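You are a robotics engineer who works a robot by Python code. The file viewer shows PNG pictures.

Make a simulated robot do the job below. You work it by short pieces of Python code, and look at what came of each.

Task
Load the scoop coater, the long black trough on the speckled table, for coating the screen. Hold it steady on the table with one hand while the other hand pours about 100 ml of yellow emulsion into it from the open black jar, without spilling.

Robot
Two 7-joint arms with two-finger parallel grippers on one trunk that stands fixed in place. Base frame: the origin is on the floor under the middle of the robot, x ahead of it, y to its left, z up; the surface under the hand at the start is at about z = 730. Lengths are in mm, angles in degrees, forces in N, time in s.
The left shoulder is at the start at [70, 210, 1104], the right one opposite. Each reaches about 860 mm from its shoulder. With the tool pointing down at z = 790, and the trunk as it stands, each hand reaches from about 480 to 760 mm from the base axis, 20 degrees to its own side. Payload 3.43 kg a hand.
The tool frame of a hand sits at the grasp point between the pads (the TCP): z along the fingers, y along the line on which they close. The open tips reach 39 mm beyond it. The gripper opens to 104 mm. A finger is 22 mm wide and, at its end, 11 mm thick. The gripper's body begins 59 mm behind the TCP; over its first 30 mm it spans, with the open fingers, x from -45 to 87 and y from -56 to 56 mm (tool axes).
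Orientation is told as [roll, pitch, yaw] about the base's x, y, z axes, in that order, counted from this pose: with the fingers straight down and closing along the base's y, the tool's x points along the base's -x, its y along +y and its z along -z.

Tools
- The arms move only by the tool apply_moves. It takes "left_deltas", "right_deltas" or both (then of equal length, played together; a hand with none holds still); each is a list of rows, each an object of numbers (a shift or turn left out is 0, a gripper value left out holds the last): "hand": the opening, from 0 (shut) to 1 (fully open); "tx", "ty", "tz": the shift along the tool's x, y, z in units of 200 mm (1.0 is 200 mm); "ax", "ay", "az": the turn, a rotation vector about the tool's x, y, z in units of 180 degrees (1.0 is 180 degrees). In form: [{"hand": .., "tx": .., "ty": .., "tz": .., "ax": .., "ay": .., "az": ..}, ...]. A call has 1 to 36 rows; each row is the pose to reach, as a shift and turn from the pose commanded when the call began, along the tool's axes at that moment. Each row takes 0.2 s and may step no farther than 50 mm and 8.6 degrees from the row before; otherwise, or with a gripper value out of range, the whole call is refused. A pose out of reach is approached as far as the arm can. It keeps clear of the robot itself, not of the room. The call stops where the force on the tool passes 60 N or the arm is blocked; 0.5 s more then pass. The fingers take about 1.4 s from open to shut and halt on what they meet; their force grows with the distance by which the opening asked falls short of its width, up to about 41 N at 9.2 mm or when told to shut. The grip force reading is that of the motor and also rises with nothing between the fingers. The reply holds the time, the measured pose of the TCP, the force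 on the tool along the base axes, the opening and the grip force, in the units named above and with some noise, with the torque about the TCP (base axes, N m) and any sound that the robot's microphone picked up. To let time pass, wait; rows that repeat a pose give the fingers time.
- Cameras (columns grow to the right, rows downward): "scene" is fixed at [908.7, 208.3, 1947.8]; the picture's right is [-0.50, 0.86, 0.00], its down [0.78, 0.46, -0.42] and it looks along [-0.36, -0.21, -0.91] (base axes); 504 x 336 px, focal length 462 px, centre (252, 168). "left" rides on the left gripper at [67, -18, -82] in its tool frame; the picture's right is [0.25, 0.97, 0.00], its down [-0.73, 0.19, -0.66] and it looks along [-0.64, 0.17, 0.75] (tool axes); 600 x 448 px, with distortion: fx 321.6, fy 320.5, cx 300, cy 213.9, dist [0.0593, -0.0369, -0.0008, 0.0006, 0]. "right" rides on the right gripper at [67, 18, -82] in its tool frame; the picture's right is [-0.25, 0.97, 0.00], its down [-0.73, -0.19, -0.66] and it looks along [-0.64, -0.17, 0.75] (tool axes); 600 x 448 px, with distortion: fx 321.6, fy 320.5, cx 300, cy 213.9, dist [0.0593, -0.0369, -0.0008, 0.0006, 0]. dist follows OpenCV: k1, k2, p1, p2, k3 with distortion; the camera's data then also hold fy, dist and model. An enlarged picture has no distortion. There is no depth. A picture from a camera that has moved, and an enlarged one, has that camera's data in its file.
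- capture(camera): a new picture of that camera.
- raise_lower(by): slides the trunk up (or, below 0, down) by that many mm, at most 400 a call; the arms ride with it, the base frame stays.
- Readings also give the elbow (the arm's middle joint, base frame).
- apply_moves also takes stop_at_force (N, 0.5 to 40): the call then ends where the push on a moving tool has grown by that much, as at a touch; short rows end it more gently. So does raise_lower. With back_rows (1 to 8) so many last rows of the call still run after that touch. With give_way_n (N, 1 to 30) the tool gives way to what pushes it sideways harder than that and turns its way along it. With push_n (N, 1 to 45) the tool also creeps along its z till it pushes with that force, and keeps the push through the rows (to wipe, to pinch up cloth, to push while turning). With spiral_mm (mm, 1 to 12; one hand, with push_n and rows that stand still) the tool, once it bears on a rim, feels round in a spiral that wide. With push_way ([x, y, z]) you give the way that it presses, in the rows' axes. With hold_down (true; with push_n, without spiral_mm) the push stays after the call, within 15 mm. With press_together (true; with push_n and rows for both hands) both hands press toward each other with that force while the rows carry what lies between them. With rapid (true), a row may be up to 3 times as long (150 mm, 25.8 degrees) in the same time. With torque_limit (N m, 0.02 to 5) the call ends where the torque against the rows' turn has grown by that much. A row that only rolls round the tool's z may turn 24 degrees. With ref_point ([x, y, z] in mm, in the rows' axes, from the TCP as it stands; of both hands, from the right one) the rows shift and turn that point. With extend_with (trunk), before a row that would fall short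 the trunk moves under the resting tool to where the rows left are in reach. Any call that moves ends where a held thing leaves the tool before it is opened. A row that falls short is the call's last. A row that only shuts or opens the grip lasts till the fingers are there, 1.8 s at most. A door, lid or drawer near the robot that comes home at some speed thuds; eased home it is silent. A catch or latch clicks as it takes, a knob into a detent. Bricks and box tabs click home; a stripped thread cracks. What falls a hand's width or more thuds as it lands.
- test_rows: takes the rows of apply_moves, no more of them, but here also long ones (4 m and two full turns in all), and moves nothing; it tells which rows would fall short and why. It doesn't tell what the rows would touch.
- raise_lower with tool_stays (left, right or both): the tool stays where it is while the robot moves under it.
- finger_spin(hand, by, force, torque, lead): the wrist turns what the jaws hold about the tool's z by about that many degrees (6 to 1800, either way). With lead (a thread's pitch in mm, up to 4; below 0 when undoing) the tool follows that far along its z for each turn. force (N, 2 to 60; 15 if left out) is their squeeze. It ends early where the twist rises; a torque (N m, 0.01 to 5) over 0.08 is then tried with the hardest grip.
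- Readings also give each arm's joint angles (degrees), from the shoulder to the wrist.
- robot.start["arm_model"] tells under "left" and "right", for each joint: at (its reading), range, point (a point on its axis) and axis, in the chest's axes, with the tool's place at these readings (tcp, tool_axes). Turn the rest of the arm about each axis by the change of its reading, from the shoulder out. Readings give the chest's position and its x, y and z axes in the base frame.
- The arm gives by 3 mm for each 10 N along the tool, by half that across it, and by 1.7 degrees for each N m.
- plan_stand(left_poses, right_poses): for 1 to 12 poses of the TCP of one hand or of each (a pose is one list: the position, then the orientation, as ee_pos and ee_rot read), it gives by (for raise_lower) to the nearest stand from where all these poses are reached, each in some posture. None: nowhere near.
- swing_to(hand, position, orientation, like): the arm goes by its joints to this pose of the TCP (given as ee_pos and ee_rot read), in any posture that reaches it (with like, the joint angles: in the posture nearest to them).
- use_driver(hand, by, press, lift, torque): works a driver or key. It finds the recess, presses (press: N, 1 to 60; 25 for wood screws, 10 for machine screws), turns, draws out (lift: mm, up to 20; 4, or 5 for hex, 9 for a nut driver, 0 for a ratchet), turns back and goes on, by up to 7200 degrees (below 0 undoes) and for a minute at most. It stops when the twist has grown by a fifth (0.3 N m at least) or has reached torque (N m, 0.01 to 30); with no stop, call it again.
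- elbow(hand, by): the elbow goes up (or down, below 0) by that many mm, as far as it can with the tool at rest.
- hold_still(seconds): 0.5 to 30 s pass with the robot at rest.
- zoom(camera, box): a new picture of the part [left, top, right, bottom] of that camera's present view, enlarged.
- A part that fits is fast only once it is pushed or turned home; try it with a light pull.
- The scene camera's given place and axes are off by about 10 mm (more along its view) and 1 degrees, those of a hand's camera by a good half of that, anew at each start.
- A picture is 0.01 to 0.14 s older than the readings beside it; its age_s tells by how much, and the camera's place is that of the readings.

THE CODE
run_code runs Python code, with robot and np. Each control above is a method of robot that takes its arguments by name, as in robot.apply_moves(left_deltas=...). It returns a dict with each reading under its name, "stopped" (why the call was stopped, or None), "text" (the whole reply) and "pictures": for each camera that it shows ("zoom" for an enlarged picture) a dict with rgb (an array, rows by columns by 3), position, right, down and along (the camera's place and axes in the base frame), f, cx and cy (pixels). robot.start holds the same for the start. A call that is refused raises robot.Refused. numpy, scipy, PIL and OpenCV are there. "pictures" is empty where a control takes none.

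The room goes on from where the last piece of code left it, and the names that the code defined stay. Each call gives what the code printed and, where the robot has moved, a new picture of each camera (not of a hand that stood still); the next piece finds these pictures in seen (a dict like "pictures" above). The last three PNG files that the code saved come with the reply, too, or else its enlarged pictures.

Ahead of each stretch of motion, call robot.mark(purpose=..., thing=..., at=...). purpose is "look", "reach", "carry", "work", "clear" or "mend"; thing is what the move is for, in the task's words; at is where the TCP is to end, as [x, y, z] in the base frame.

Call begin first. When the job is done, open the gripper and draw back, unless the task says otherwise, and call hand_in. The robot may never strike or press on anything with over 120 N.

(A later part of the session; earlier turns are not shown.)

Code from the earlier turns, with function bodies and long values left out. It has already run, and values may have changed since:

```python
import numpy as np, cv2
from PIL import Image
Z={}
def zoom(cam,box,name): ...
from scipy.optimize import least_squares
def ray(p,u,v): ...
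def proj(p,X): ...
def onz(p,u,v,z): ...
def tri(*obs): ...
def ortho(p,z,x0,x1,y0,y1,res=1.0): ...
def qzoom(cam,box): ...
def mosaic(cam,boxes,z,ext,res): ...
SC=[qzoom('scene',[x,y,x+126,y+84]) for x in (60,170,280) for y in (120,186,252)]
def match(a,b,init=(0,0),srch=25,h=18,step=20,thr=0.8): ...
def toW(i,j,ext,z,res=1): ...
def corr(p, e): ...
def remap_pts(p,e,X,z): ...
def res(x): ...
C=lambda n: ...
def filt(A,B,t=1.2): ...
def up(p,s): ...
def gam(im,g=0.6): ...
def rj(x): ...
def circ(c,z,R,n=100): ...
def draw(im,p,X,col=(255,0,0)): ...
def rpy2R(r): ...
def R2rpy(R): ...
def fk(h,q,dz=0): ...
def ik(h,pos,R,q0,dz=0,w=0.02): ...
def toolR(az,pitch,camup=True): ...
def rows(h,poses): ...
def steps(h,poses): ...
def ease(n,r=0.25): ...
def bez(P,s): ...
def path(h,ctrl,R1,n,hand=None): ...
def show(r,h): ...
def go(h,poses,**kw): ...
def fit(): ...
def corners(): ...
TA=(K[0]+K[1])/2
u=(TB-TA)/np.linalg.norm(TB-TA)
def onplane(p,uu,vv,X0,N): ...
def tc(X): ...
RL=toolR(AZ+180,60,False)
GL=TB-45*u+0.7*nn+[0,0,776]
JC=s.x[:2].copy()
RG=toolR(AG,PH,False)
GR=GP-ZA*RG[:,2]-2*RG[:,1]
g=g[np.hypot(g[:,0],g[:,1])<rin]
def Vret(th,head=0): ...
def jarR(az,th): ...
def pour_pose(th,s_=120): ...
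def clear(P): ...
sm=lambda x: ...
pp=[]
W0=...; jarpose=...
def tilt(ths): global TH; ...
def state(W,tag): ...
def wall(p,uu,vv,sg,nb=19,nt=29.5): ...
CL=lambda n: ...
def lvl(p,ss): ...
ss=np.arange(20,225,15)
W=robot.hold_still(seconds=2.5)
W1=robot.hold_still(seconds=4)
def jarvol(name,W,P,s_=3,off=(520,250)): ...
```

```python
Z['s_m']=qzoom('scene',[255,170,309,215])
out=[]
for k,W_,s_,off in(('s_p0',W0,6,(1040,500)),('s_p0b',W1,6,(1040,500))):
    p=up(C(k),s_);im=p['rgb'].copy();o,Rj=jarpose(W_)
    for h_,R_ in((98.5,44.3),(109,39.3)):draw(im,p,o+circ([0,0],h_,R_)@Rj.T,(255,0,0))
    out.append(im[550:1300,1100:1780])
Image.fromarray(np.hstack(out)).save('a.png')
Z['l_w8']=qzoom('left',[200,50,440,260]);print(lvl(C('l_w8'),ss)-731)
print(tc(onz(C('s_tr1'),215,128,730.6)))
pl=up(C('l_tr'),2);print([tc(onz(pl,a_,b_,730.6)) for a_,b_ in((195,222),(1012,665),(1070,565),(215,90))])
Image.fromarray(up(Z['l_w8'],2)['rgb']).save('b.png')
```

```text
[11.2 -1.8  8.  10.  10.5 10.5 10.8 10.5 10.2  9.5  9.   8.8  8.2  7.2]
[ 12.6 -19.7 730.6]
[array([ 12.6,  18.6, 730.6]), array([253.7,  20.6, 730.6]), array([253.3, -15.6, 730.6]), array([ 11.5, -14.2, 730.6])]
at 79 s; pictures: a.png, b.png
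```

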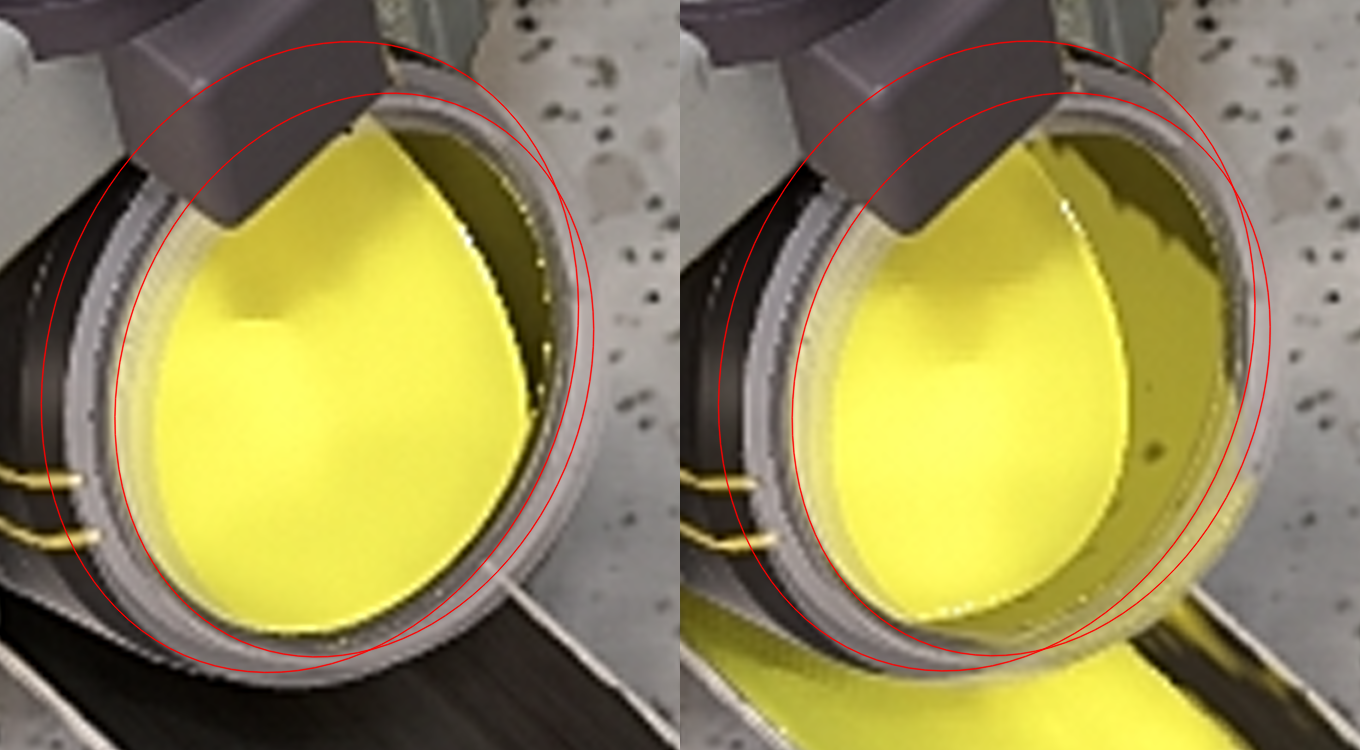

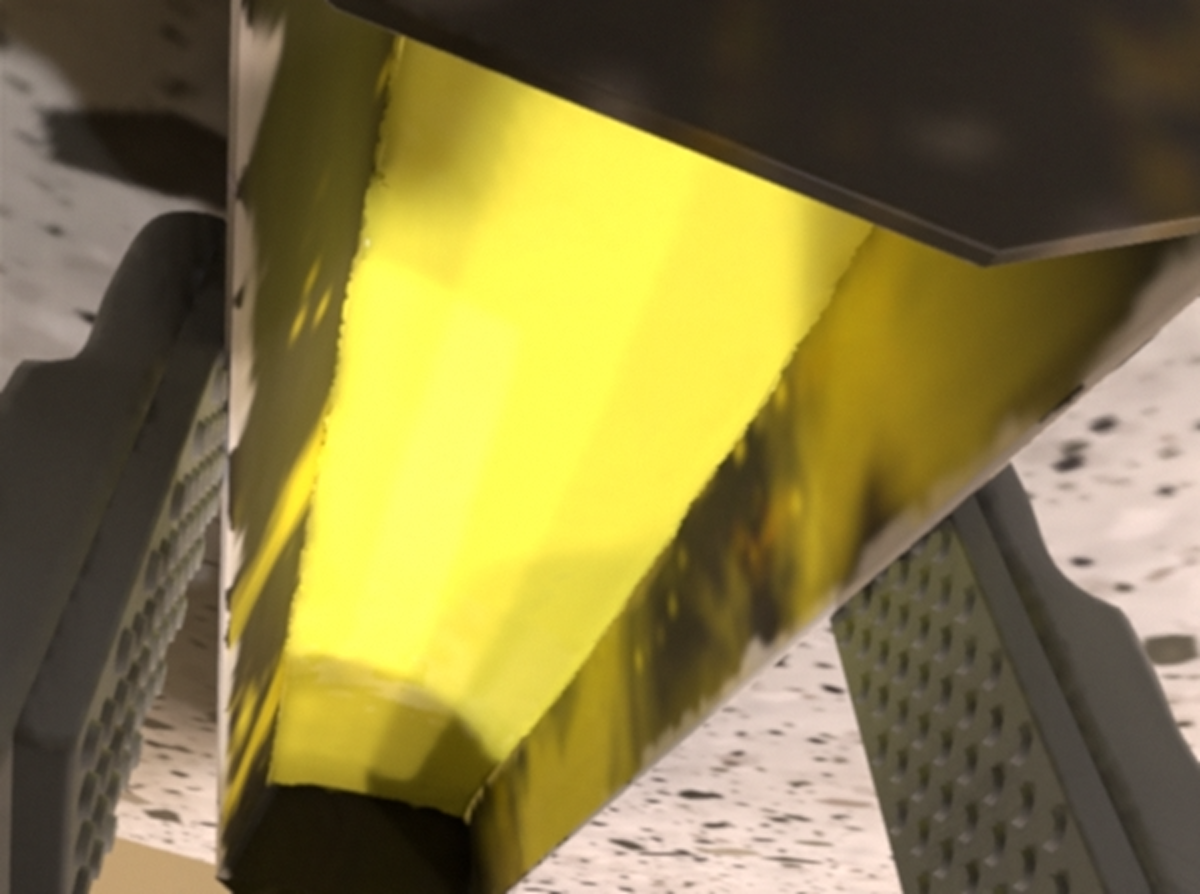

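```python
W2=robot.hold_still(seconds=8);print(W2['right_mean force'])
Z['l_w9']=qzoom('left',[200,50,440,260]);print(lvl(C('l_w9'),ss)-731)
Z['s_p0c']=qzoom('scene',[225,140,345,250])
def jv(name,W,fl,P):
    p=up(C(name),6);o0,Rj=jarpose(W)
    def rr(x):
        o=o0+x[0]*p['right']+x[1]*p['down']
        return [np.linalg.norm(((onplane(p,a_+1100,b_+550,o+Rj[:,2]*98.5,Rj[:,2])-o)@Rj)[:2])-x[2] for a_,b_ in fl]
    x=least_squares(rr,[0,0,44]).x;o=o0+x[0]*p['right']+x[1]*p['down'];zs=[]
    for a_,b_ in P:
        c,d=ray(p,a_+1100,b_+550);c=(c-o)@Rj;d=d@Rj
        t=np.roots([d[:2]@d[:2],2*c[:2]@d[:2],c[:2]@c[:2]-42.6**2]).real.max();zs.append((o+Rj@(c+t*d))[2])
    gz=o[2]+g@Rj[2];print(x,np.array([(gz<z).sum()/2000 for z in zs]))
fl=[(65,400),(80,300),(125,205),(75,510),(130,615),(200,665),(300,687),(430,65),(490,95),(550,165)]
jv('s_p0',W0,fl,[(385,135),(430,185),(470,240),(505,315),(525,390)])
jv('s_p0b',W1,[(a_-2,b_) for a_,b_ in fl],[(a_-680,b_) for a_,b_ in[(1030,150),(1068,207),(1110,295),(1128,400),(1115,490),(1060,570),(970,609)]])
Image.fromarray(np.hstack([up(Z[k],6)['rgb'][550:1300,1100:1780] for k in('s_p0b','s_p0c')])).save('a.png')
```

```text
[0.06, 0.0, -2.14]
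[11.  -2.2  7.8 10.  10.5 10.5 11.  10.5 10.2  9.5  9.   8.8  8.2  7.2]
[ 2.6  2.  44. ] [270.9 274.2 277.8 273.9 272.5]
[ 2.7  2.1 44. ] [176.1 172.5 171.8 168.5 170.4 173.  166.6]
at 87 s; pictures: scene, a.png
```

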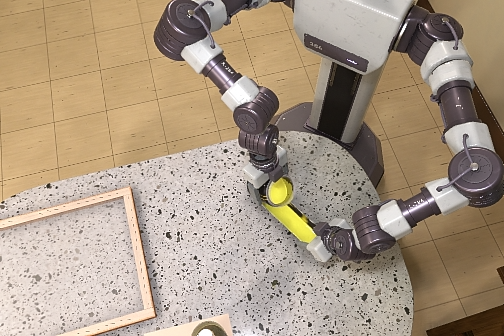

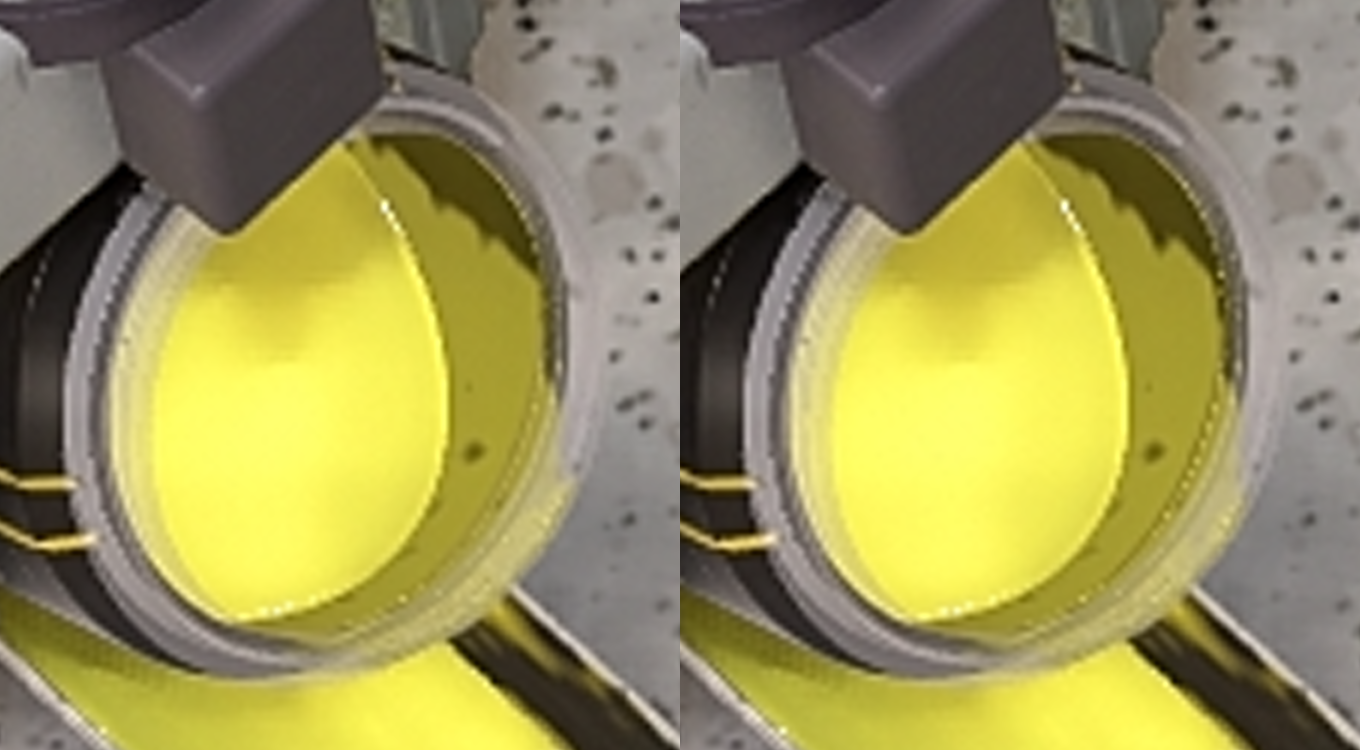

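```python
back=[P for P in pp[::-1][1:]]+[(GR,RG)]
print(steps('right',back),np.array([P[0][2] for P in back]))
robot.mark(purpose='carry',thing='open black jar',at=GR.tolist())
r=go('right',back)
W=robot.hold_still(seconds=0.8);print(W['right_mean force'],W['left_mean force'])
```

```text
(np.float64(21.56619007477576), np.float64(5.113782641708255)) [858.9 858.9 858.9 858.9 858.9 859.1 859.7 860.8 862.3 864.2 866.2 868.1
 869.4 869.8 869.2 867.4 864.2 859.5 852.9 844.5 834.3 823.8 813.9 805.5
 799.  794.9 793.5]
time_s: 92.7
left_ee_pos: [527.2, 168.0, 777.2]
left_ee_rot: [-0.1, -30.0, -105.6]
left_contact_force: [-0.6, 0.7, 0.5]
left_ft_torque: [-0.05, 0.05, -0.01]
left_finger_gap: 62.2
left_grasp_force: 26.1
left_joint angles: [96.7, 37.2, -121.7, 87.6, -43.1, 30.1, 41.1]
left_elbow: [369.5, 404.1, 1123.0]
right_ee_pos: [705.8, -102.5, 793.3]
right_ee_rot: [0.8, -59.8, 49.5]
right_contact_force: [0.0, -0.2, -0.6]
right_ft_torque: [-0.03, 0.01, -0.02]
right_finger_gap: 90.4
right_grasp_force: 35.1
right_joint angles: [78.3, 34.5, -106.9, 73.3, -5.5, 7.9, 82.5]
right_elbow: [369.0, -388.4, 1031.0]
right joints allow a turn about the tool's z of: [200.0, -280.0]
trunk travel left (down, up): [-598.0, 342.0]
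chest position: [5.8, -0.2, 1104.3]
chest axes: [[1.0, 0.0, -0.0051], [0.0, 1.0, -0.0001], [0.0051, 0.0001, 1.0]]
[0.29, 0.43, -0.06] [-0.08, -0.69, -0.24]
at 94 s; pictures: scene, right
```

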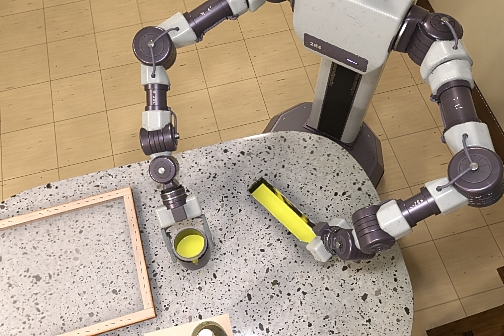

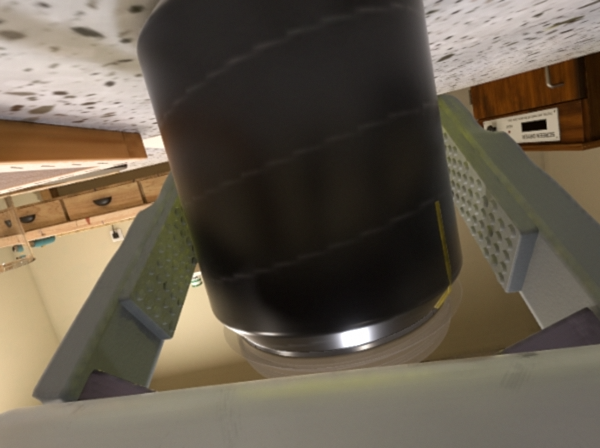

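```python
ER=GR-150*RG[:,2]+[0,0,60]
robot.mark(purpose='clear',thing='open black jar',at=ER.tolist())
r=go('right',[(GR,RG,1.0)]+path('right',[GR-110*RG[:,2],ER],RG,10))
EL=GL-150*RL[:,2]+[0,0,20]
if not r['stopped']:
    robot.mark(purpose='clear',thing='scoop coater',at=EL.tolist())
    r=go('left',[(GL,RL,0.9)]+path('left',[GL-80*RL[:,2],EL],RL,9,hand=1.0))
for n,b_ in(('a',[140,150,380,310]),('b',[235,165,345,270])):Image.fromarray(up(qzoom('scene',b_),2)['rgb']).save(n+'.png')
Z['s_jar3']=qzoom('scene',[160,218,225,278]);Image.fromarray(up(Z['s_jar3'],2)['rgb']).save('c.png')
```

```text
time_s: 97.6
left_ee_pos: [527.1, 167.6, 777.2]
left_ee_rot: [-0.1, -30.0, -105.6]
left_contact_force: [-0.2, -0.6, -0.4]
left_ft_torque: [-0.08, 0.01, -0.03]
left_finger_gap: 62.2
left_grasp_force: 26.3
left_joint angles: [96.8, 37.1, -121.9, 87.4, -42.9, 30.3, 41.1]
left_elbow: [368.5, 402.5, 1121.7]
right_ee_pos: [623.9, -202.7, 926.6]
right_ee_rot: [0.7, -59.8, 49.4]
right_contact_force: [0.3, 0.0, -0.2]
right_ft_torque: [0.03, 0.02, 0.01]
right_finger_gap: 103.7
right_grasp_force: 0.1
right_joint angles: [95.8, 59.3, -107.0, 101.4, -17.7, 7.5, 86.4]
right_elbow: [277.0, -500.9, 1115.1]
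right joints allow a turn about the tool's z of: [90.0, -270.0]
trunk travel left (down, up): [-598.0, 342.0]
chest position: [4.9, -0.5, 1102.8]
chest axes: [[1.0, 0.0, -0.0045], [0.0, 1.0, 0.0004], [0.0045, -0.0004, 1.0]]
time_s: 100.6
left_ee_pos: [547.9, 239.5, 929.2]
left_ee_rot: [-0.1, -30.0, -105.5]
left_contact_force: [0.2, -0.7, -0.6]
left_ft_torque: [0.02, 0.05, 0.0]
left_finger_gap: 103.9
left_grasp_force: 0.0
left_joint angles: [116.8, 40.2, -127.1, 81.9, -56.4, 49.2, 33.4]
left_elbow: [335.8, 418.0, 1217.2]
right_ee_pos: [623.8, -202.6, 926.5]
right_ee_rot: [0.7, -59.8, 49.4]
right_contact_force: [0.5, -0.4, -0.5]
right_ft_torque: [0.0, 0.02, -0.01]
right_finger_gap: 103.7
right_grasp_force: 0.0
right_joint angles: [95.9, 59.3, -107.0, 101.5, -17.9, 7.5, 86.5]
right_elbow: [276.4, -498.0, 1119.7]
left joints allow a turn about the tool's z of: [210.0, -150.0]
trunk travel left (down, up): [-598.0, 342.0]
chest position: [5.2, -0.9, 1102.2]
chest axes: [[1.0, 0.0, -0.0042], [0.0, 1.0, 0.0002], [0.0042, -0.0002, 1.0]]
at 101 s; pictures: scene, right, left, a.png, b.png, c.png
```

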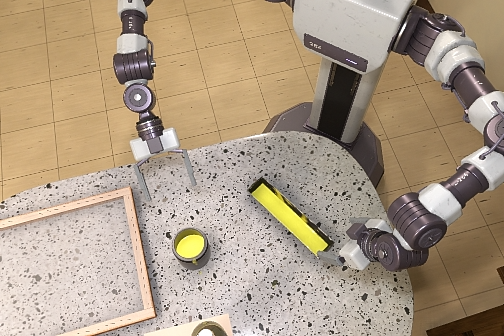

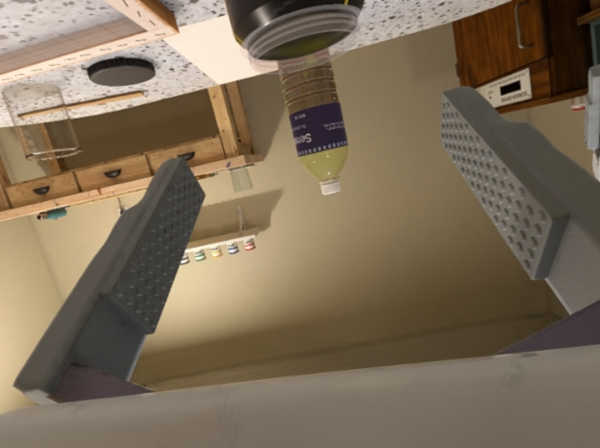

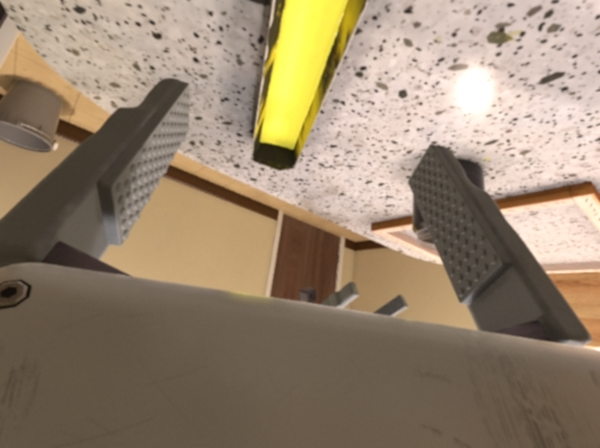

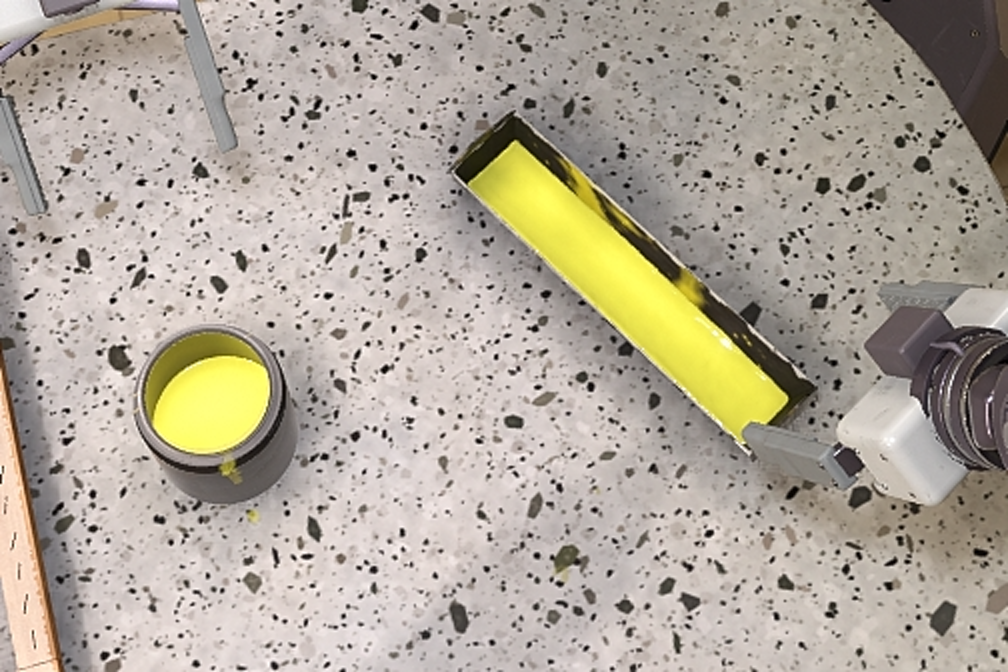

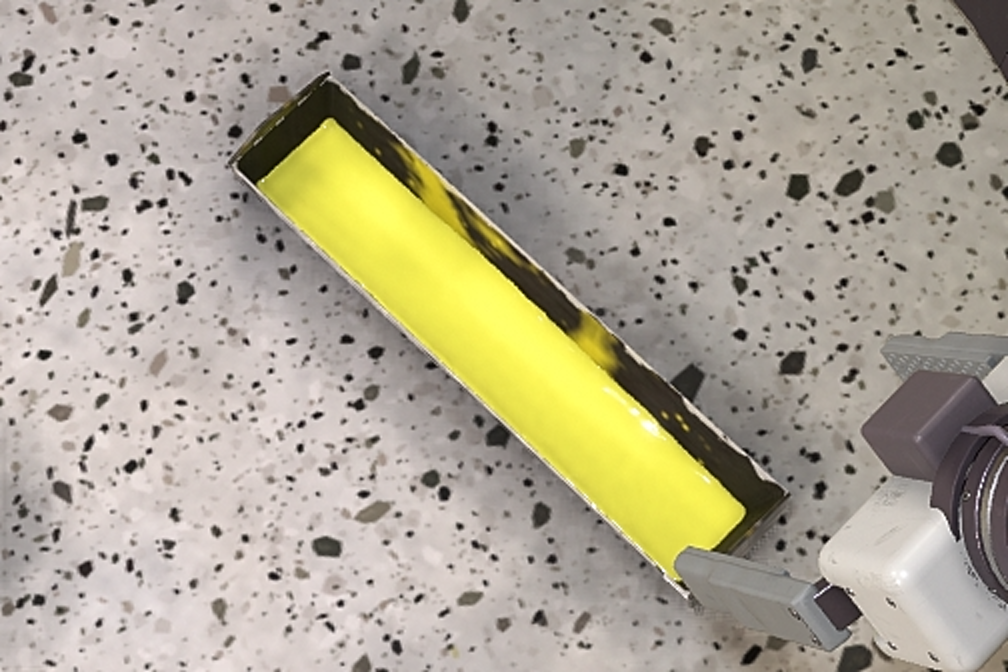

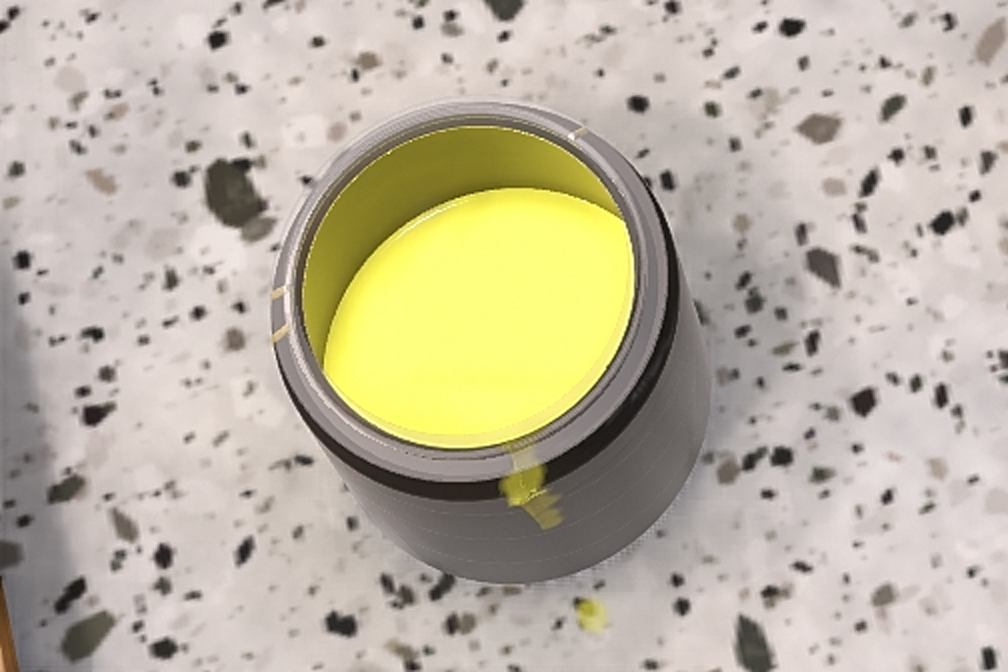

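```python
p=up(C('s_jar3'),2)
P=[(324,365),(345,290),(390,235),(450,200),(520,188),(580,197),(622,218)]
z=least_squares(lambda x:[np.linalg.norm(onz(p,a_-4,b_+1,x[0])[:2]-JC)-42.6 for a_,b_ in P],[760]).x[0];print(z,(779.5-z)*np.pi*42.6**2/1000)
SC2=[qzoom('scene',[x,y,x+126,y+84]) for x in (60,170,280) for y in (120,186,252)]
e3=(400,820,-180,260)
Image.fromarray(np.hstack([mosaic('scene',S_,730,e3,0.6) for S_ in(SC,SC2)])).save('a.png')
```

```text
762.3709952237168 97.65651039144701
at 101 s; pictures: a.png
```

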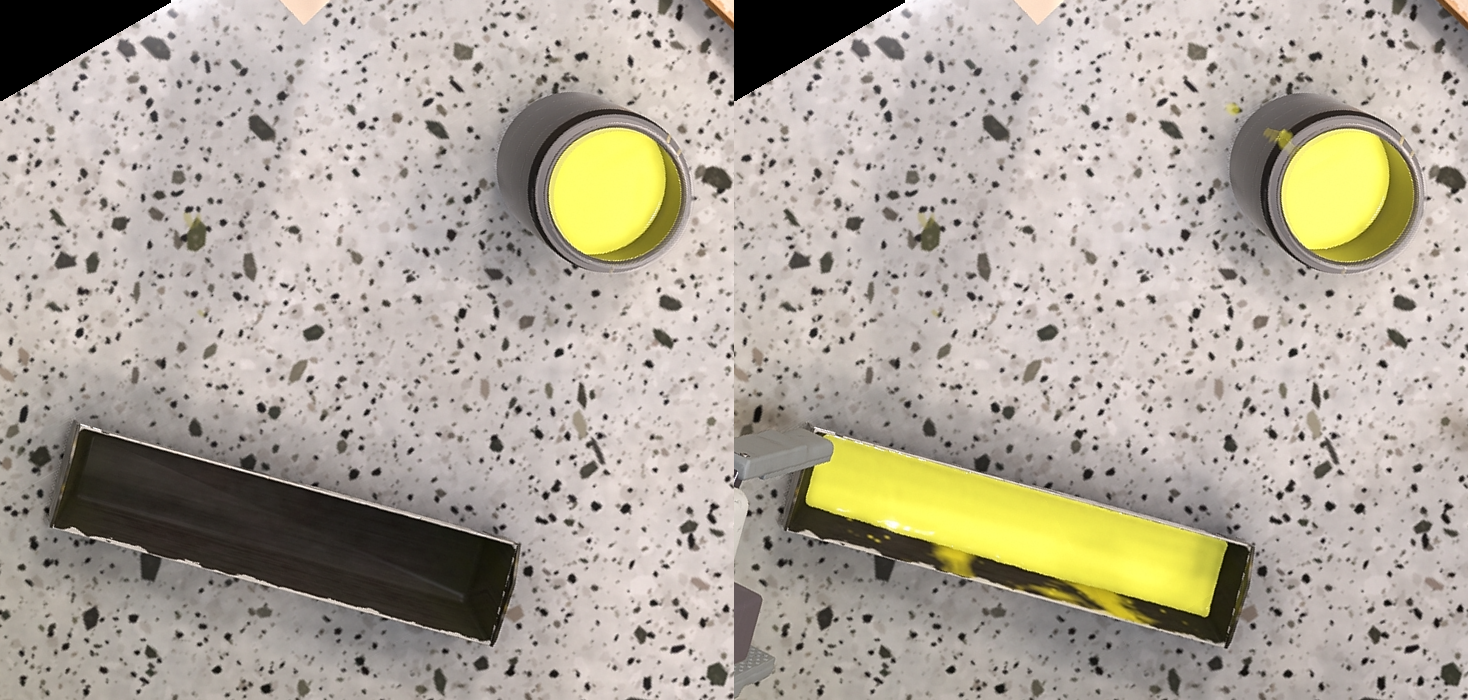

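Request:
hand_in()

```text
Handed in.
```

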